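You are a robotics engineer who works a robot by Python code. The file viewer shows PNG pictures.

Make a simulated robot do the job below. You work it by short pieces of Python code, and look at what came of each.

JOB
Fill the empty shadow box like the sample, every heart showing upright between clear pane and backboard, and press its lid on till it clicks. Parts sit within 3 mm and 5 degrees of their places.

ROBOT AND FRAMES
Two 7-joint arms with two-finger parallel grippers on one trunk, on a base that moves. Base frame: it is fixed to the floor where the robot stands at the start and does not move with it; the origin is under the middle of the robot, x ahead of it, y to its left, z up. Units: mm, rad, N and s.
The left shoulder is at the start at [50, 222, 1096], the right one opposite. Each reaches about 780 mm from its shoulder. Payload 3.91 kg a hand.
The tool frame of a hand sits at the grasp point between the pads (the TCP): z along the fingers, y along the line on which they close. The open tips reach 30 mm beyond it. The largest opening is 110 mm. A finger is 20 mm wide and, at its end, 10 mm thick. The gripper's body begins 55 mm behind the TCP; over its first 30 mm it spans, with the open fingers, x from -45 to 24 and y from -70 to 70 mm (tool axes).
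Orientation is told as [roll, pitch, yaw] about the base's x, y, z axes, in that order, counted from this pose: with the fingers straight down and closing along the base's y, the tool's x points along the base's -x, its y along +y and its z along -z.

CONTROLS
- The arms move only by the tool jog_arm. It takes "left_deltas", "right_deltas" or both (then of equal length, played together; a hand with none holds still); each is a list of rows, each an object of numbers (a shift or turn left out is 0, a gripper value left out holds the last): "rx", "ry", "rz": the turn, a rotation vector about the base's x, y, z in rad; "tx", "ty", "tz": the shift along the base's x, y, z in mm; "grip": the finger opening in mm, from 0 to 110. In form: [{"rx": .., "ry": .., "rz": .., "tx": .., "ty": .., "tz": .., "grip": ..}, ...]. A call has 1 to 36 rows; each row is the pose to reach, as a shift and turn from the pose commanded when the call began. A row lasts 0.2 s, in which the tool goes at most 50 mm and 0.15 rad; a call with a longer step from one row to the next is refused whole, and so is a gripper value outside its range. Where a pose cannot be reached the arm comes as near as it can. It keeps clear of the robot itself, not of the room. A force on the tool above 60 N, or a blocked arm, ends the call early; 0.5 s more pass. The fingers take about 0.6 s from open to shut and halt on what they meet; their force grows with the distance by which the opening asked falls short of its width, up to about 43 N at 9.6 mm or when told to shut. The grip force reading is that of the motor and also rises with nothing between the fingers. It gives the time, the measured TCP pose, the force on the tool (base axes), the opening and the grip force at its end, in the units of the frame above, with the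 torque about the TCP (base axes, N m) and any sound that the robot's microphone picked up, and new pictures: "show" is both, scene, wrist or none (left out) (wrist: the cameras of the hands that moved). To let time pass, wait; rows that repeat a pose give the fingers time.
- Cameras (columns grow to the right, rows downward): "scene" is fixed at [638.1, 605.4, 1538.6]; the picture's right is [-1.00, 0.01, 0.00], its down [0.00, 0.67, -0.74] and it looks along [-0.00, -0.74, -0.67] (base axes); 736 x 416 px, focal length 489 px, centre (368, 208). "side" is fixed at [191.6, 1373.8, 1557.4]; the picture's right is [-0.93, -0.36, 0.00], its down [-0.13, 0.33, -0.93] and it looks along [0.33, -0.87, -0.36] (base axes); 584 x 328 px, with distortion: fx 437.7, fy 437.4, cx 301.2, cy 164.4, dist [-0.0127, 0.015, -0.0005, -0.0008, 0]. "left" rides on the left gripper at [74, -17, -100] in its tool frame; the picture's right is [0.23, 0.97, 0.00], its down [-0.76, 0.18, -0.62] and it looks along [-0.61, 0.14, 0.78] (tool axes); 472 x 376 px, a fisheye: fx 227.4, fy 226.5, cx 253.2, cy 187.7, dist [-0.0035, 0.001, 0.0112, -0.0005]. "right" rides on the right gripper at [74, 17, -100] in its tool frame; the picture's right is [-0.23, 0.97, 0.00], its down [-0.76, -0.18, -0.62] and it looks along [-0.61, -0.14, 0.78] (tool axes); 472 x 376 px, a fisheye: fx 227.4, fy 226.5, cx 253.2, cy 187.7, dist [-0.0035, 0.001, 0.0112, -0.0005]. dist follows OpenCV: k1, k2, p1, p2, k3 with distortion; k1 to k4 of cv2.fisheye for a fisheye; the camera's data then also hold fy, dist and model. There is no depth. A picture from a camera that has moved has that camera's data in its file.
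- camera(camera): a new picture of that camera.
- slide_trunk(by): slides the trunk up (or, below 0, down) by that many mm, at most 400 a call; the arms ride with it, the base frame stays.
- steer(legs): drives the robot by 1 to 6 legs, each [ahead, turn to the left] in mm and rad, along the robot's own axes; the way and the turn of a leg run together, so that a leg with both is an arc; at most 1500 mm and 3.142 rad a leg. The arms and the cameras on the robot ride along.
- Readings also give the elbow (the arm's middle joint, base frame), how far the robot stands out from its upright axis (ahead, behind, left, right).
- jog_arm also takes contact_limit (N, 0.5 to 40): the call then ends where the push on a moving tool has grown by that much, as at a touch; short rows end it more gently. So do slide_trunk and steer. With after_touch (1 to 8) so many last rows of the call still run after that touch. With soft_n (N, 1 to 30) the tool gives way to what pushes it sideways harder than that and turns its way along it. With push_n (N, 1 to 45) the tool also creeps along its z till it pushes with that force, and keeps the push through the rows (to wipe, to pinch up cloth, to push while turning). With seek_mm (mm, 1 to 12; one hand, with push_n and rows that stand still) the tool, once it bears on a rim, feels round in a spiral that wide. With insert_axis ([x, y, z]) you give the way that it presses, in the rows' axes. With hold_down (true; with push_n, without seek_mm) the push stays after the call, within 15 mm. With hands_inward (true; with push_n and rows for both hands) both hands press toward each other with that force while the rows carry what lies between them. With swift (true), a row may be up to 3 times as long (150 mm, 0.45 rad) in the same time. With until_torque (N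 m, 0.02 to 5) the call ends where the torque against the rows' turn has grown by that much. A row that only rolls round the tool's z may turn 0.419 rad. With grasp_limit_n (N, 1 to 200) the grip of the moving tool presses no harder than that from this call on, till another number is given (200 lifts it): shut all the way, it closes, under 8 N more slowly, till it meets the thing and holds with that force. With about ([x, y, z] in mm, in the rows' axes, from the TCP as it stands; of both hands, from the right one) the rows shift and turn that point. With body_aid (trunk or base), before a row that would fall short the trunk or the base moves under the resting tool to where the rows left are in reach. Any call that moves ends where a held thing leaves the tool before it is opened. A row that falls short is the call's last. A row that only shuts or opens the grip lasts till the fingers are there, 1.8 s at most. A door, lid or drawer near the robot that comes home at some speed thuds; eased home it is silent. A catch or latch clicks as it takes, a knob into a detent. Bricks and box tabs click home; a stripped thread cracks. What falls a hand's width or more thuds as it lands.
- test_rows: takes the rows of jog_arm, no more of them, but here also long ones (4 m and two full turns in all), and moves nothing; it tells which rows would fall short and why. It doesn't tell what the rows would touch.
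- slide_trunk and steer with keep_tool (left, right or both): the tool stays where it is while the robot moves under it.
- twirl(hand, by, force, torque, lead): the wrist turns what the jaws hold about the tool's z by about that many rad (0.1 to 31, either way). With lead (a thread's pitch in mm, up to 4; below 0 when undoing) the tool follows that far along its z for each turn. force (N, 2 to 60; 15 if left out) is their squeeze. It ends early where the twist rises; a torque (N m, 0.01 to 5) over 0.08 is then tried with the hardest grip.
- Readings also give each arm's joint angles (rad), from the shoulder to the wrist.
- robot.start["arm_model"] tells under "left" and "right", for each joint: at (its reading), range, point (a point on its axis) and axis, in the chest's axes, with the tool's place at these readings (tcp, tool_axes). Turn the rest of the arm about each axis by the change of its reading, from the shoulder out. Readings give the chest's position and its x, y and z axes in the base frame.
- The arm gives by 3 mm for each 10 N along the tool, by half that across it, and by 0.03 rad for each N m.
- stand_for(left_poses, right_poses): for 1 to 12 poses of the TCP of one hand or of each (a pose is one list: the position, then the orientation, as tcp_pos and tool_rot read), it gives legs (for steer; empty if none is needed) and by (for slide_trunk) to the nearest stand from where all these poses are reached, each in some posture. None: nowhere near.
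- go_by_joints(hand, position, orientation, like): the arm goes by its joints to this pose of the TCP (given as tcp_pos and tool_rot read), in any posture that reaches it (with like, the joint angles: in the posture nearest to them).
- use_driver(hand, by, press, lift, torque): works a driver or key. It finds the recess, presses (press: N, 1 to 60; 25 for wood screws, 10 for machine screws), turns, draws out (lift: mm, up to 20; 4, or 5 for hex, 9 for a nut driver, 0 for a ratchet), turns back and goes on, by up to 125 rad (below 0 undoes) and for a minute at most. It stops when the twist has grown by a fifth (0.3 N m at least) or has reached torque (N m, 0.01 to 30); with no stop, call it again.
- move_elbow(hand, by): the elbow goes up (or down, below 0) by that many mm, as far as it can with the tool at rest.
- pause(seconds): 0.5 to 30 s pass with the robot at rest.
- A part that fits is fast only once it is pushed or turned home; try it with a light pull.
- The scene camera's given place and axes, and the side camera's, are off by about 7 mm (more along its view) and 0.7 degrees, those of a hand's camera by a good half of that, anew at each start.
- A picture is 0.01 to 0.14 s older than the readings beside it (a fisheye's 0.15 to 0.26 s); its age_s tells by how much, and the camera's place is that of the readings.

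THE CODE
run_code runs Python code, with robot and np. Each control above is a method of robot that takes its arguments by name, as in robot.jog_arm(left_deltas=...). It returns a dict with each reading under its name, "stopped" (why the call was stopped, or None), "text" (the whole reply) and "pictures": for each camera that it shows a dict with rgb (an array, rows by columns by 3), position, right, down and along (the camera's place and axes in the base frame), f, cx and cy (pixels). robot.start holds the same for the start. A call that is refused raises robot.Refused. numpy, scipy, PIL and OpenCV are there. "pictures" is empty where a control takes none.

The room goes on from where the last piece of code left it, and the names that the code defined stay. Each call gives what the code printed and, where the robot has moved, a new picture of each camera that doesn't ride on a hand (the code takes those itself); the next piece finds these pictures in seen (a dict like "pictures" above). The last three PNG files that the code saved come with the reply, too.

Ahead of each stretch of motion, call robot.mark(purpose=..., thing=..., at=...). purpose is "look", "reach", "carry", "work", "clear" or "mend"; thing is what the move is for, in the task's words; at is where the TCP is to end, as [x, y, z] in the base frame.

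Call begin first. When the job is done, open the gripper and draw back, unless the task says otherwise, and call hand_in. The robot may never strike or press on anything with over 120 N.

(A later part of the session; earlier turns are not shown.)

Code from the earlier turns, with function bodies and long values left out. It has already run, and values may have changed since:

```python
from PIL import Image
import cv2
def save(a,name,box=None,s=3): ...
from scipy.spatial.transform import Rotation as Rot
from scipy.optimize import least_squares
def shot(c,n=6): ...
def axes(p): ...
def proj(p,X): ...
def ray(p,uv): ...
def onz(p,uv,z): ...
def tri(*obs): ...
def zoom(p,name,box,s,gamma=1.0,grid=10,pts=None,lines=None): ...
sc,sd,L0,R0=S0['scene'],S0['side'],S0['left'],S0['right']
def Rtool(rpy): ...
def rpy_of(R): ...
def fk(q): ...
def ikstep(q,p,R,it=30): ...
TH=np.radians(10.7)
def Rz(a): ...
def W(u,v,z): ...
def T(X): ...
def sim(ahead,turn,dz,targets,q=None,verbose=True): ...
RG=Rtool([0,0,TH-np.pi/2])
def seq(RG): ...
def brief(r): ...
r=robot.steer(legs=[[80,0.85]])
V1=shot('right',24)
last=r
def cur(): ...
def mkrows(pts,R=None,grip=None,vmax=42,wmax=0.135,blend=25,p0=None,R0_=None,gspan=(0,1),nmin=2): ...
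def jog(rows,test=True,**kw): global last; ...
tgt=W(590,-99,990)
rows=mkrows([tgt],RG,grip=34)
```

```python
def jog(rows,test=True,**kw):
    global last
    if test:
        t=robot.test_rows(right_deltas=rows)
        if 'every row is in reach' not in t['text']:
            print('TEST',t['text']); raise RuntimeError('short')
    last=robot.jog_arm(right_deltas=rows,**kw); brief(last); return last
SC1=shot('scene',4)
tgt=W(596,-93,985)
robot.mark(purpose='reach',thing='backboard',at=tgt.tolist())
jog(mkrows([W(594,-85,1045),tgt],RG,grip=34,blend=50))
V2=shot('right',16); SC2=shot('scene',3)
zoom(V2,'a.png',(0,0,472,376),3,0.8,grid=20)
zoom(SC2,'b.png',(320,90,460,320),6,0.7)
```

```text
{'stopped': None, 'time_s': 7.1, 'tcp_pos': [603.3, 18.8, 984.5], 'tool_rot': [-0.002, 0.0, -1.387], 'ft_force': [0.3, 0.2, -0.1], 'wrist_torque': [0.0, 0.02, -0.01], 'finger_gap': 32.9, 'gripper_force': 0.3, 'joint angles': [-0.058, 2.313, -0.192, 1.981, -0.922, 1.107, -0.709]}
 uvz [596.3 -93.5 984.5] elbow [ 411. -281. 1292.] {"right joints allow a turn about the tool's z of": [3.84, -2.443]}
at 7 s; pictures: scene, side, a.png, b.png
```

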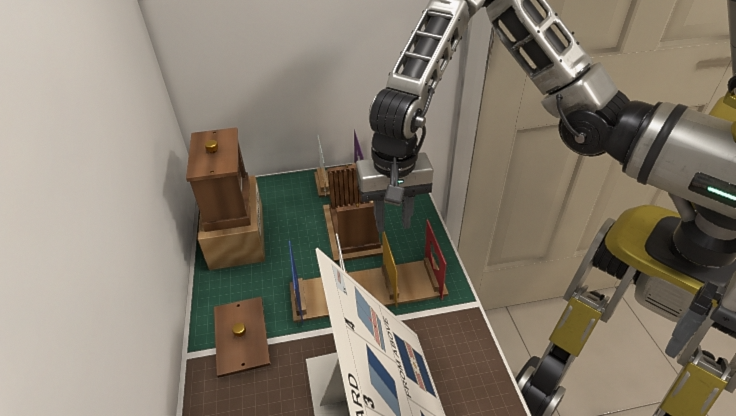

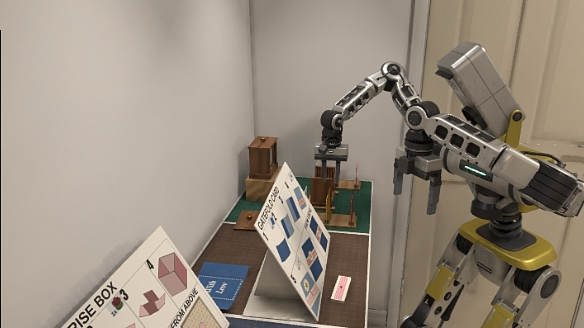

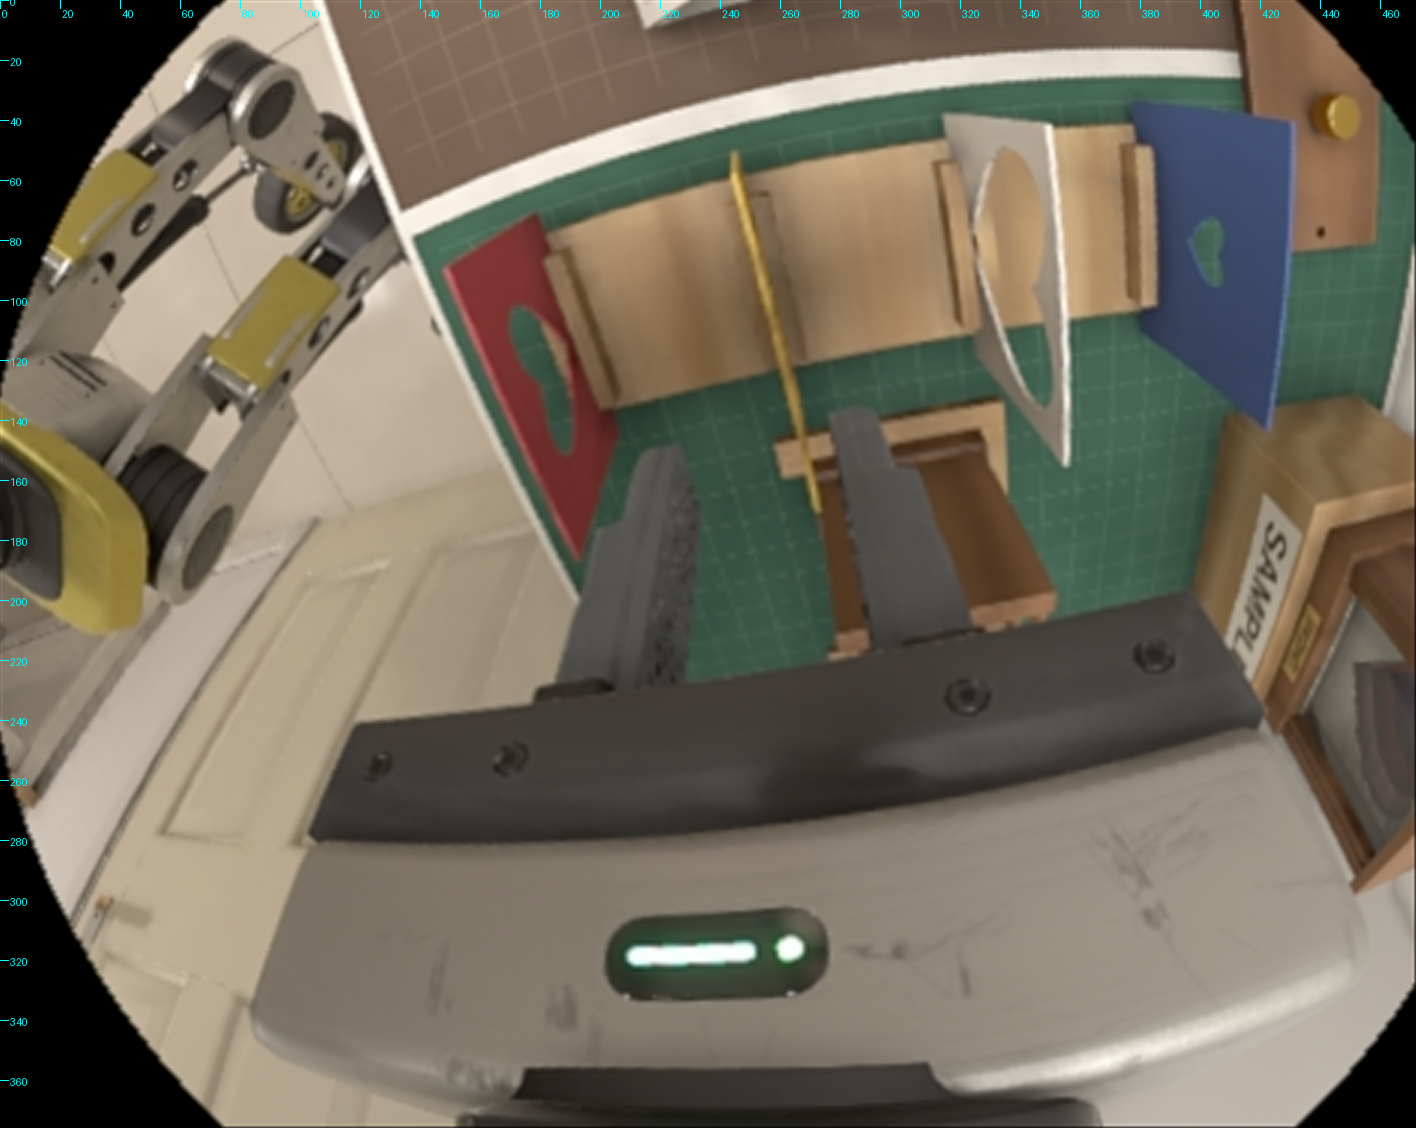

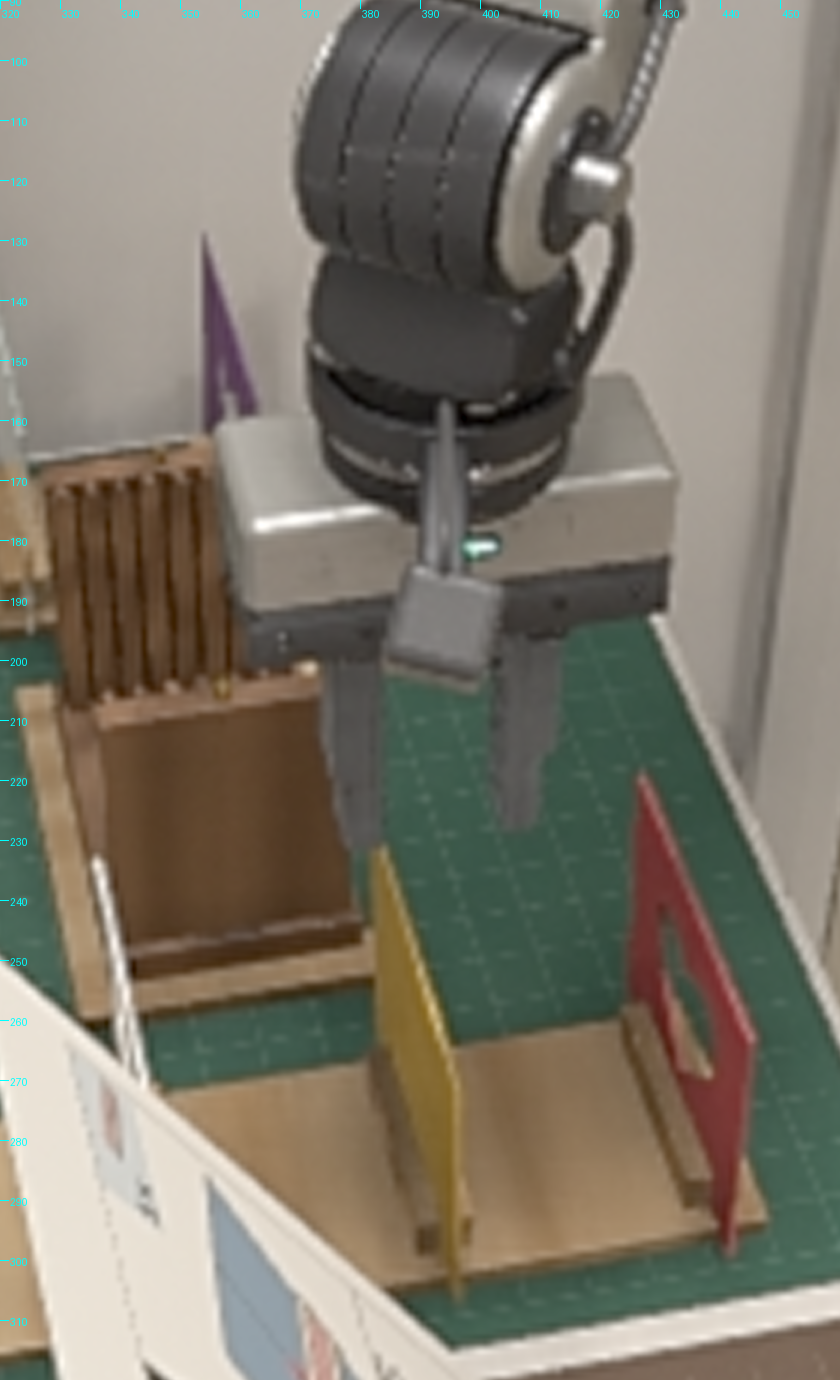

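```python
print(dict((k,R0['r'][k]) for k in ['right_tcp_pos','right_tool_rot']))
for V in (R0,V1,V2):
    Rt=Rtool(V['r']['right_tool_rot']); print(((V['position']-V['r']['right_tcp_pos'])@Rt).round(2),(axes(V)@Rt).round(4).tolist())
VIEWS={'sc':sc,'R0':R0,'L0':L0,'V1':V1,'V2':V2,'sd':sd}
KIND={'sc':'sc','R0':'he','L0':'le','V1':'he','V2':'he','sd':'sd'}
def corr(p,d):
    q=dict(p); A=axes(p)
    q['position']=p['position']+A.T@d[:3]
    A2=Rot.from_rotvec(d[3:6]).as_matrix().T@A
    q['right'],q['down'],q['along']=A2
    return q
obs={
 ('red',1,1):dict(sc=(445.5,263),R0=(440.3,128),L0=(233.3,157.3),V1=(237,42.8),V2=(148.3,89.7)),
 ('red',-1,1):dict(sc=(427,218.5),R0=(401,143.3),L0=(166.8,157.3),V1=(166.5,20),V2=(193,187.3)),
 ('red',1,0):dict(sc=(441.8,299.5),R0=(415,109.5),L0=(236.8,129.7),V1=(240.3,39.5),V2=(179.3,71)),
 ('red',-1,0):dict(R0=(379,122),L0=(181.3,129.7),V2=(206,146.5)),
 ('yel',1,1):dict(sc=(396.3,271.5),R0=(437.7,159.7),L0=(234,198),V1=(215,92.5),V2=(245,57)),
 ('yel',-1,1):dict(sc=(382,225),R0=(401.3,175),L0=(174.5,196.3),V1=(151,71.2),V2=(272.7,171)),
 ('yel',1,0):dict(sc=(396.3,307),L0=(236.8,166),V1=(222.5,78.5),V2=(245,50)),
 ('white',1,1):dict(R0=(435.5,187),V1=(197.8,137.5),V2=(350,41.7)),
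 ('white',-1,1):dict(sc=(336.3,233),V1=(139.7,117.3),V2=(355.7,155.3)),
 ('white',1,0):dict(V1=(208,115.5),V2=(314.8,37.7),L0=(236.8,196.3)),
 ('blue',1,1):dict(R0=(431,208.3),V2=(431.3,41)),
 ('blue',-1,1):dict(sc=(289,240),V1=(133.7,156.3),V2=(423.3,143.3)),
 ('blue',1,0):dict(sc=(302,323),V1=(195.7,148),V2=(378.2,34)),
 ('blue',-1,0):dict(V1=(152,133),V2=(380.7,110)),
 ('pink',1,1):dict(sc=(399,152.5),R0=(300.5,179),L0=(71.5,158.5)),
 ('pink',-1,1):dict(sc=(387.5,125.5),R0=(248,196),L0=(39.3,160.3)),
 ('pink',1,0):dict(sc=(398.5,186.3),R0=(293,152),L0=(95,134.5)),
 ('pur',1,1):dict(sc=(363,157),R0=(310.5,206),V1=(53,43.5)),
 ('pur',-1,1):dict(sc=(354,128.5),R0=(263.5,220.3),L0=(53,189.5)),
 ('pane',1,1):dict(sc=(324,163),V1=(50.7,86.3)),
 ('pane',-1,1):dict(sc=(318,134.5),V1=(18,77.5)),
 ('pane',1,0):dict(sc=(325,195.7),R0=(311.3,201.7)),
}
cards=['red','yel','white','blue','pink','pur','pane']
x0=dict(W=107,H=96,z0=816,th=TH,vL=-93,vR=-410)
for c,u in zip(cards,[515,597,678,760,512,592,672]): x0['u_'+c]=u
for k in ['sc','he','le']:
    for i in range(6): x0[f'{k}{i}']=0
keys=list(x0)
def res(x):
    m=dict(zip(keys,x)); out=[]
    cams={n:corr(VIEWS[n],np.array([m[f'{KIND[n]}{i}'] for i in range(6)])) for n in VIEWS if n!='sd'}
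    for (c,s,t),o in obs.items():
        X=Rz(m['th'])@np.array([m['u_'+c],(m['vL'] if c in cards[:4] else m['vR'])+s*m['W']/2,m['z0']+t*m['H']])
        for n,uv in o.items(): out+=list((proj(cams[n],X)[0]-uv)/0.5)
    for k,(a,b) in dict(sc=(7,.012),he=(4,.007),le=(4,.007)).items():
        out+=[m[f'{k}{i}']/(a if i<3 else b) for i in range(6)]
    return np.array(out)
s=least_squares(res,np.array([x0[k] for k in keys],float),loss='soft_l1',x_scale='jac')
sig=np.sqrt(np.diag(np.linalg.inv(s.jac.T@s.jac)))
M0=dict(zip(keys,s.x))
for k,v,e in zip(keys,s.x,sig): print(k,round(v,4),'+-',round(e,4))
print('rms px',np.sqrt(np.mean(s.fun[:-18]**2))*.5, np.abs(s.fun).max()*.5)
zoom(V2,'a.png',(130,20,300,200),7,0.75,grid=10)
zoom(V2,'b.png',(290,0,472,170),7,0.75,grid=10)
zoom(V2,'c.png',(400,160,472,310),8,0.55,grid=10)
```

```text
Traceback (most recent call last):
  File "code10", line 2, in <module>
    print(dict((k,R0['r'][k]) for k in ['right_tcp_pos','right_tool_rot']))
          ~~~~^^^^^^^^^^^^^^^^^^^^^^^^^^^^^^^^^^^^^^^^^^^^^^^^^^^^^^^^^^^^
  File "code10", line 2, in <genexpr>
    print(dict((k,R0['r'][k]) for k in ['right_tcp_pos','right_tool_rot']))
                  ~~~~~~~^^^
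KeyError: 'right_tcp_pos'
at 7 s; pictures: none, as the robot has not moved
```

```python
print(R0['r'])
def rd(r): return {k:v for k,v in r.items() if k not in('pictures','text')}
R0['r']=rd(robot.start); L0['r']=rd(robot.start); sc['r']=rd(robot.start); V1['r']=rd(r); V2['r']=rd(last); SC1['r']=rd(r); SC2['r']=rd(last)
_shot=shot
def shot(c,n=6):
    p=_shot(c,n); p['r']=rd(last); return p
for V in (R0,V1,V2):
    Rt=Rtool(V['r']['right_tool_rot']); print(((V['position']-V['r']['right_tcp_pos'])@Rt).round(2),(axes(V)@Rt).round(4).tolist())
VIEWS={'sc':sc,'R0':R0,'L0':L0,'V1':V1,'V2':V2,'sd':sd}
KIND={'sc':'sc','R0':'he','L0':'le','V1':'he','V2':'he','sd':'sd'}
def corr(p,d):
    q=dict(p); A=axes(p)
    q['position']=p['position']+A.T@d[:3]
    A2=Rot.from_rotvec(d[3:6]).as_matrix().T@A
    q['right'],q['down'],q['along']=A2
    return q
obs={
 ('red',1,1):dict(sc=(445.5,263),R0=(440.3,128),L0=(233.3,157.3),V1=(237,42.8),V2=(148.3,89.7)),
 ('red',-1,1):dict(sc=(427,218.5),R0=(401,143.3),L0=(166.8,157.3),V1=(166.5,20),V2=(193,187.3)),
 ('red',1,0):dict(sc=(441.8,299.5),R0=(415,109.5),L0=(236.8,129.7),V1=(240.3,39.5),V2=(179.3,71)),
 ('red',-1,0):dict(R0=(379,122),L0=(181.3,129.7),V2=(206,146.5)),
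 ('yel',1,1):dict(sc=(396.3,271.5),R0=(437.7,159.7),L0=(234,198),V1=(215,92.5),V2=(245,57)),
 ('yel',-1,1):dict(sc=(382,225),R0=(401.3,175),L0=(174.5,196.3),V1=(151,71.2),V2=(272.7,171)),
 ('yel',1,0):dict(sc=(396.3,307),L0=(236.8,166),V1=(222.5,78.5),V2=(245,50)),
 ('white',1,1):dict(R0=(435.5,187),V1=(197.8,137.5),V2=(350,41.7)),
 ('white',-1,1):dict(sc=(336.3,233),V1=(139.7,117.3),V2=(355.7,155.3)),
 ('white',1,0):dict(V1=(208,115.5),V2=(314.8,37.7),L0=(236.8,196.3)),
 ('blue',1,1):dict(R0=(431,208.3),V2=(431.3,41)),
 ('blue',-1,1):dict(sc=(289,240),V1=(133.7,156.3),V2=(423.3,143.3)),
 ('blue',1,0):dict(sc=(302,323),V1=(195.7,148),V2=(378.2,34)),
 ('blue',-1,0):dict(V1=(152,133),V2=(380.7,110)),
 ('pink',1,1):dict(sc=(399,152.5),R0=(300.5,179),L0=(71.5,158.5)),
 ('pink',-1,1):dict(sc=(387.5,125.5),R0=(248,196),L0=(39.3,160.3)),
 ('pink',1,0):dict(sc=(398.5,186.3),R0=(293,152),L0=(95,134.5)),
 ('pur',1,1):dict(sc=(363,157),R0=(310.5,206),V1=(53,43.5)),
 ('pur',-1,1):dict(sc=(354,128.5),R0=(263.5,220.3),L0=(53,189.5)),
 ('pane',1,1):dict(sc=(324,163),V1=(50.7,86.3)),
 ('pane',-1,1):dict(sc=(318,134.5),V1=(18,77.5)),
 ('pane',1,0):dict(sc=(325,195.7),R0=(311.3,201.7)),
}
cards=['red','yel','white','blue','pink','pur','pane']
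x0=dict(W=107,H=96,z0=816,th=TH,vL=-93,vR=-410)
for c,u in zip(cards,[515,597,678,760,512,592,672]): x0['u_'+c]=u
for k in ['sc','he','le']:
    for i in range(6): x0[f'{k}{i}']=0
keys=list(x0)
def res(x):
    m=dict(zip(keys,x)); out=[]
    cams={n:corr(VIEWS[n],np.array([m[f'{KIND[n]}{i}'] for i in range(6)])) for n in VIEWS if n!='sd'}
    for (c,s,t),o in obs.items():
        X=Rz(m['th'])@np.array([m['u_'+c],(m['vL'] if c in cards[:4] else m['vR'])+s*m['W']/2,m['z0']+t*m['H']])
        for n,uv in o.items(): out+=list((proj(cams[n],X)[0]-uv)/0.5)
    for k,(a,b) in dict(sc=(7,.012),he=(4,.007),le=(4,.007)).items():
        out+=[m[f'{k}{i}']/(a if i<3 else b) for i in range(6)]
    return np.array(out)
s=least_squares(res,np.array([x0[k] for k in keys],float),loss='soft_l1',x_scale='jac')
sig=np.sqrt(np.diag(np.linalg.inv(s.jac.T@s.jac)))
M0=dict(zip(keys,s.x))
for k,v,e in zip(keys,s.x,sig): print(k,round(v,4),'+-',round(e,4))
print('rms px',np.sqrt(np.mean(s.fun[:-18]**2))*.5, np.abs(s.fun).max()*.5)
zoom(V2,'a.png',(130,20,300,200),7,0.75,grid=10)
zoom(V2,'b.png',(290,0,472,170),7,0.75,grid=10)
zoom(V2,'c.png',(400,160,472,310),6,0.55,grid=10)
```

```text
{'stopped': None, 'taken': ''}
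[  74.78   16.87 -100.67] [[-0.2276, 0.9737, -0.0024], [-0.7598, -0.1791, -0.625], [-0.609, -0.1404, 0.7807]]
[ 74.41  15.96 -99.84] [[-0.2273, 0.9738, -0.0016], [-0.7607, -0.1786, -0.6241], [-0.6081, -0.1406, 0.7813]]
[ 72.66  18.19 -99.54] [[-0.2266, 0.974, -0.0015], [-0.7611, -0.178, -0.6237], [-0.6077, -0.1401, 0.7817]]
W 109.9339 +- 0.3897
H 100.8078 +- 0.8474
z0 806.4276 +- 4.7044
th 0.1937 +- 0.002
vL -93.7621 +- 1.1913
vR -419.6436 +- 1.1887
u_red 517.4844 +- 0.4874
u_yel 602.9944 +- 0.4485
u_white 688.2725 +- 0.561
u_blue 772.9415 +- 0.8032
u_pink 517.2907 +- 0.987
u_pur 597.6546 +- 0.9173
u_pane 683.0988 +- 1.0783
sc0 1.0982 +- 3.9956
sc1 3.4355 +- 4.4378
sc2 -3.4901 +- 3.7542
sc3 -0.0056 +- 0.0041
sc4 -0.0139 +- 0.0043
sc5 0.0125 +- 0.0035
he0 -2.4725 +- 0.7132
he1 2.2191 +- 2.8071
he2 -6.4461 +- 3.5413
he3 0.0015 +- 0.0025
he4 0.0049 +- 0.002
he5 0.003 +- 0.0013
le0 -2.1975 +- 1.7439
le1 -2.1716 +- 3.2693
le2 6.0877 +- 3.8801
le3 -0.0123 +- 0.0063
le4 0.0035 +- 0.0042
le5 0.0024 +- 0.0028
rms px 0.6924223022807778 3.310514952190772
at 7 s; pictures: a.png, b.png, c.png
```

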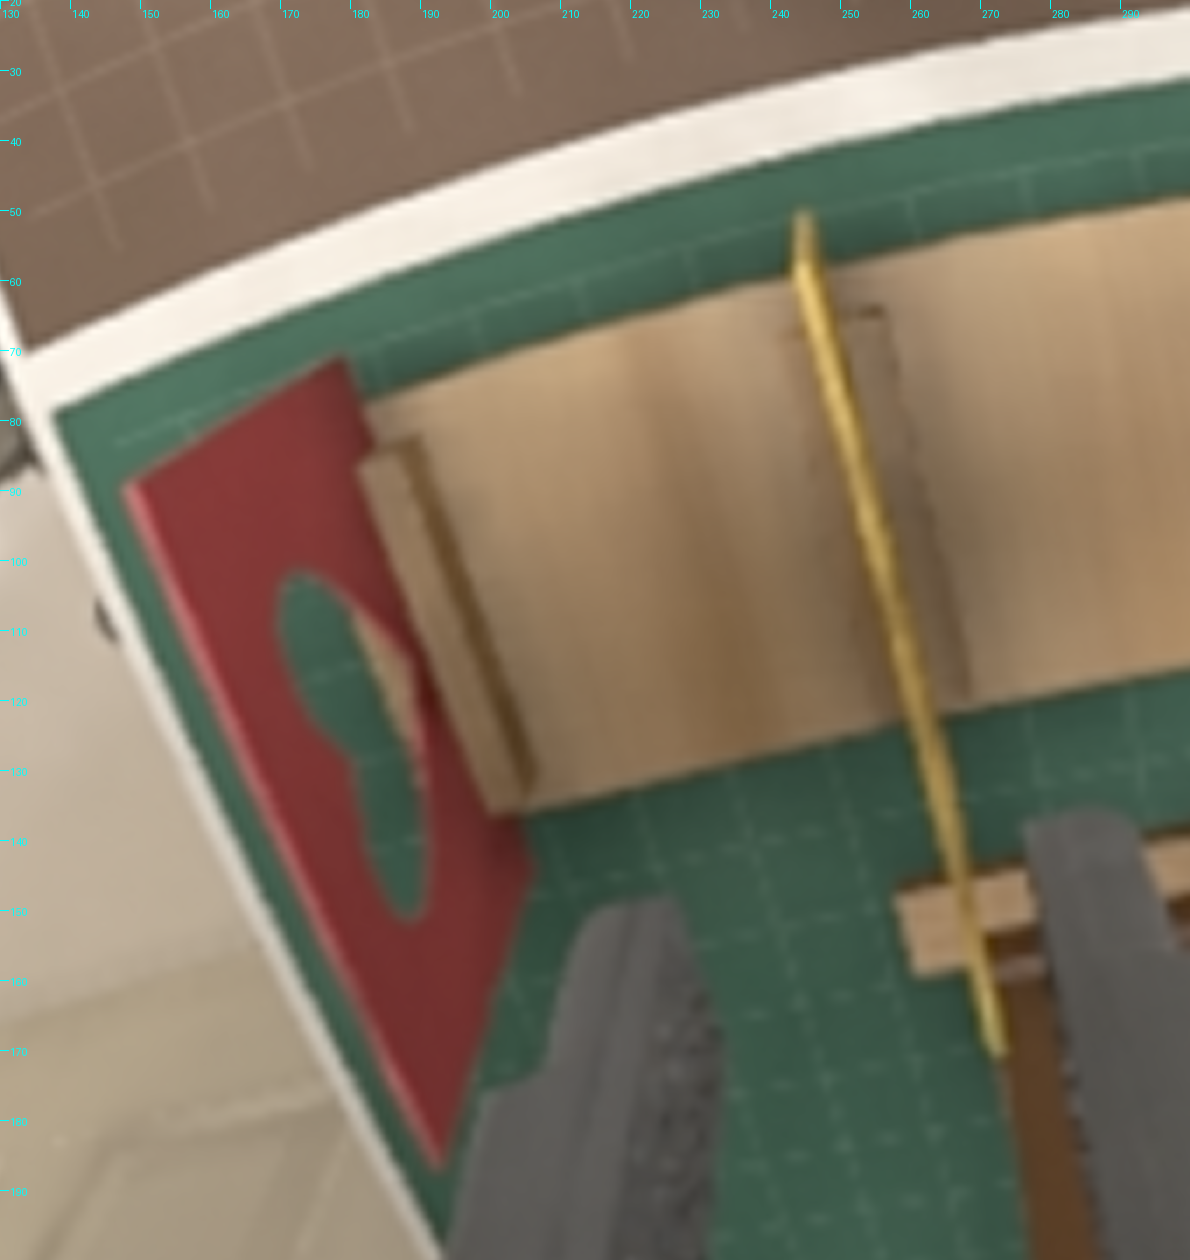

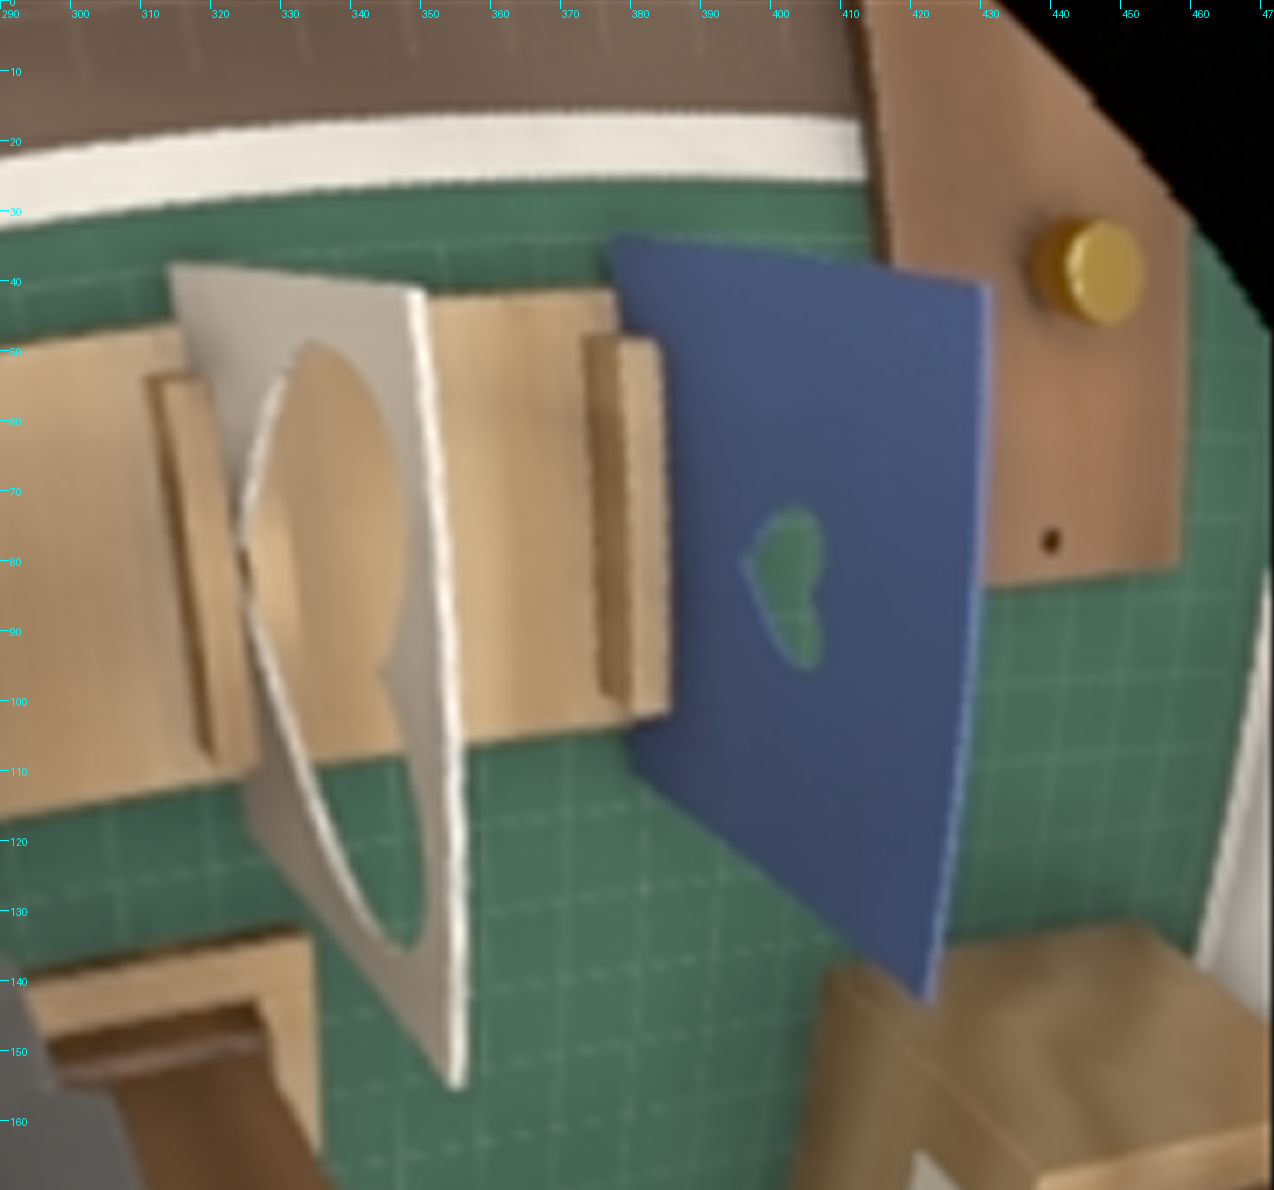

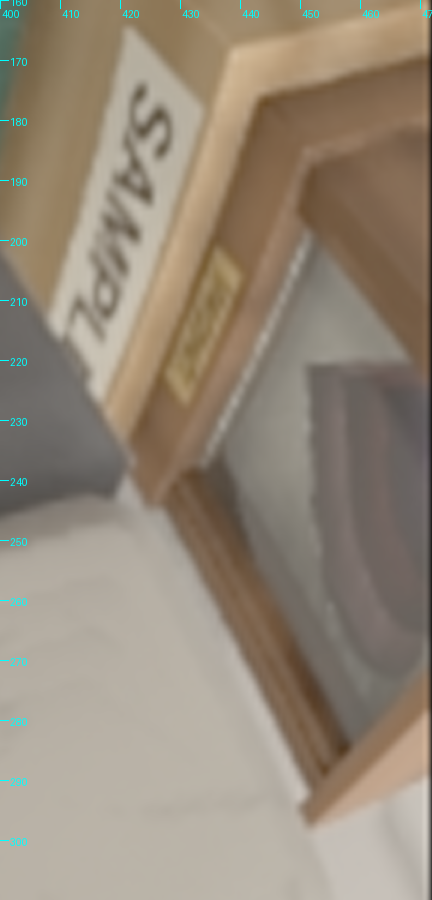

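```python
cams={n:corr(VIEWS[n],np.array([M0[f'{KIND[n]}{i}'] for i in range(6)])) for n in VIEWS if n!='sd'}
TH=M0['th']
i=0
for key,o in obs.items():
    for n in o:
        e=s.fun[i:i+2]*.5; i+=2
        if np.abs(e).max()>1.0: print(key,n,e.round(1))
def tr(**o):
    X,e=tri(*[(cams[n],np.array(uv,float)) for n,uv in o.items()]); return T(X).round(1),[x.tolist() for x in e]
print('green FL',tr(V2=(137.3,78.7),V1=(260.3,13),R0=(414.5,83.3),L0=(242.7,97.3),sc=(475.5,300.5)))
print('brown FR',tr(V2=(134,70.3),V1=(266.3,16),R0=(419,82),L0=(249.8,97.6),sc=(478.5,306.3)))
print('green FR',tr(R0=(232.8,146.3),L0=(55.5,114.3),sc=(411.3,155.8)))
print('box near wall top outer back',tr(sc=(336.5,211.3),V1=(117,109.5),V2=(351.5,197.5)))
print('box near wall top outer front',tr(sc=(378.7,205),V1=(124.7,64.5),V2=(278,211)))
print('box far wall top outer back',tr(sc=(326.8,167.5),V1=(60.3,92)))
print('box far wall top outer front',tr(sc=(365,162.8),V1=(63.7,49.7)))
print('frame near back outer',tr(sc=(333,260.3),V1=(148.5,100),V2=(334.3,133.5)))
print('frame near front outer',tr(V1=(162.5,50.3),V2=(257.7,147.5)))
print('lid hole',tr(sc=(238.2,305.3),V2=(440.2,77.2)))
print('lid hole2',tr(sc=(243,364.2),V1=(206,189)))
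print('lid knob',tr(sc=(238.7,327.7),V2=(448,38.7)))
def ortho(p,z,ub,vb,s=2):
    us=np.arange(ub[0],ub[1],1/s); vs=np.arange(vb[1],vb[0],-1/s)
    U,Vv=np.meshgrid(us,vs); X=np.stack([U.ravel(),Vv.ravel(),np.full(U.size,z)],1)@Rz(TH).T
    q=proj(p,X).reshape(U.shape+(2,)).astype(np.float32)
    return cv2.remap(p['rgbf'],q[...,0],q[...,1],cv2.INTER_CUBIC)
for n,f in zip(['V2','V1','R0'],'abc'):
    o=ortho(cams[n],801,(430,990),(-500,40),2)
    Image.fromarray(np.clip((o-40)*3,0,255).astype(np.uint8)).save(f+'.png')
```

```text
('red', -1, 1) R0 [-1.  -0.6]
('red', 1, 0) sc [-1.1 -0.4]
('red', 1, 0) V1 [-0.3  1. ]
('red', 1, 0) V2 [ 1.  -1.1]
('red', -1, 0) R0 [-1.1  0.3]
('red', -1, 0) V2 [ 1.5 -3.3]
('yel', 1, 1) V2 [-0.6  1. ]
('yel', 1, 0) V1 [-0.   1.4]
('yel', 1, 0) V2 [2. 0.]
('white', 1, 0) V1 [-0.2  1.1]
('white', 1, 0) V2 [ 2.2 -0.1]
('blue', -1, 0) V2 [1.2 0.3]
('pink', 1, 1) R0 [-0. -1.]
('pink', 1, 0) sc [-0.4  1.1]
('pane', -1, 1) V1 [-1.1 -0.3]
('pane', 1, 0) sc [2.2 1.9]
green FL (array([452.6, -27.9, 798.7]), [[0.1, -0.0], [-0.3, 0.1], [-0.2, -0.1], [0.4, 0.2], [0.4, -0.2]])
brown FR (array([452.6, -14.7, 799.1]), [[-0.1, -0.1], [0.3, -0.1], [-0.4, 0.1], [0.5, 0.2], [-0.1, -0.4]])
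green FR (array([ 452.9, -484.8,  799.5]), [[0.1, 0.6], [-0.1, -0.4], [0.1, 0.2]])
box near wall top outer back (array([ 680.3, -190.6,  921.4]), [[0.3, -0.0], [-0.3, -0.1], [0.4, -0.6]])
box near wall top outer front (array([ 600.3, -190.7,  921.2]), [[0.1, 0.1], [0.1, -0.1], [0.5, 0.2]])
box far wall top outer back (array([ 680.4, -323.3,  922.5]), [[0.2, 0.4], [-0.4, 0.2]])
box far wall top outer front (array([ 600.7, -322.2,  922.4]), [[0.2, 0.3], [-0.4, 0.2]])
frame near back outer (array([ 697. , -175.1,  805.2]), [[0.2, 0.1], [-0.1, -0.1], [0.4, 0.0]])
frame near front outer (array([ 584.6, -173.4,  806.7]), [[0.2, -0.1], [0.2, 0.2]])
lid hole (array([ 883.6, -103.2,  806. ]), [[-0.0, -0.0], [-0.0, -0.0]])
lid hole2 (array([876.8,  18.5, 805.2]), [[-0.3, -0.3], [0.2, -0.2]])
lid knob (array([879.6, -41.8, 823.1]), [[-0.1, -0.1], [-0.1, -0.1]])
at 7 s; pictures: a.png, b.png, c.png
```

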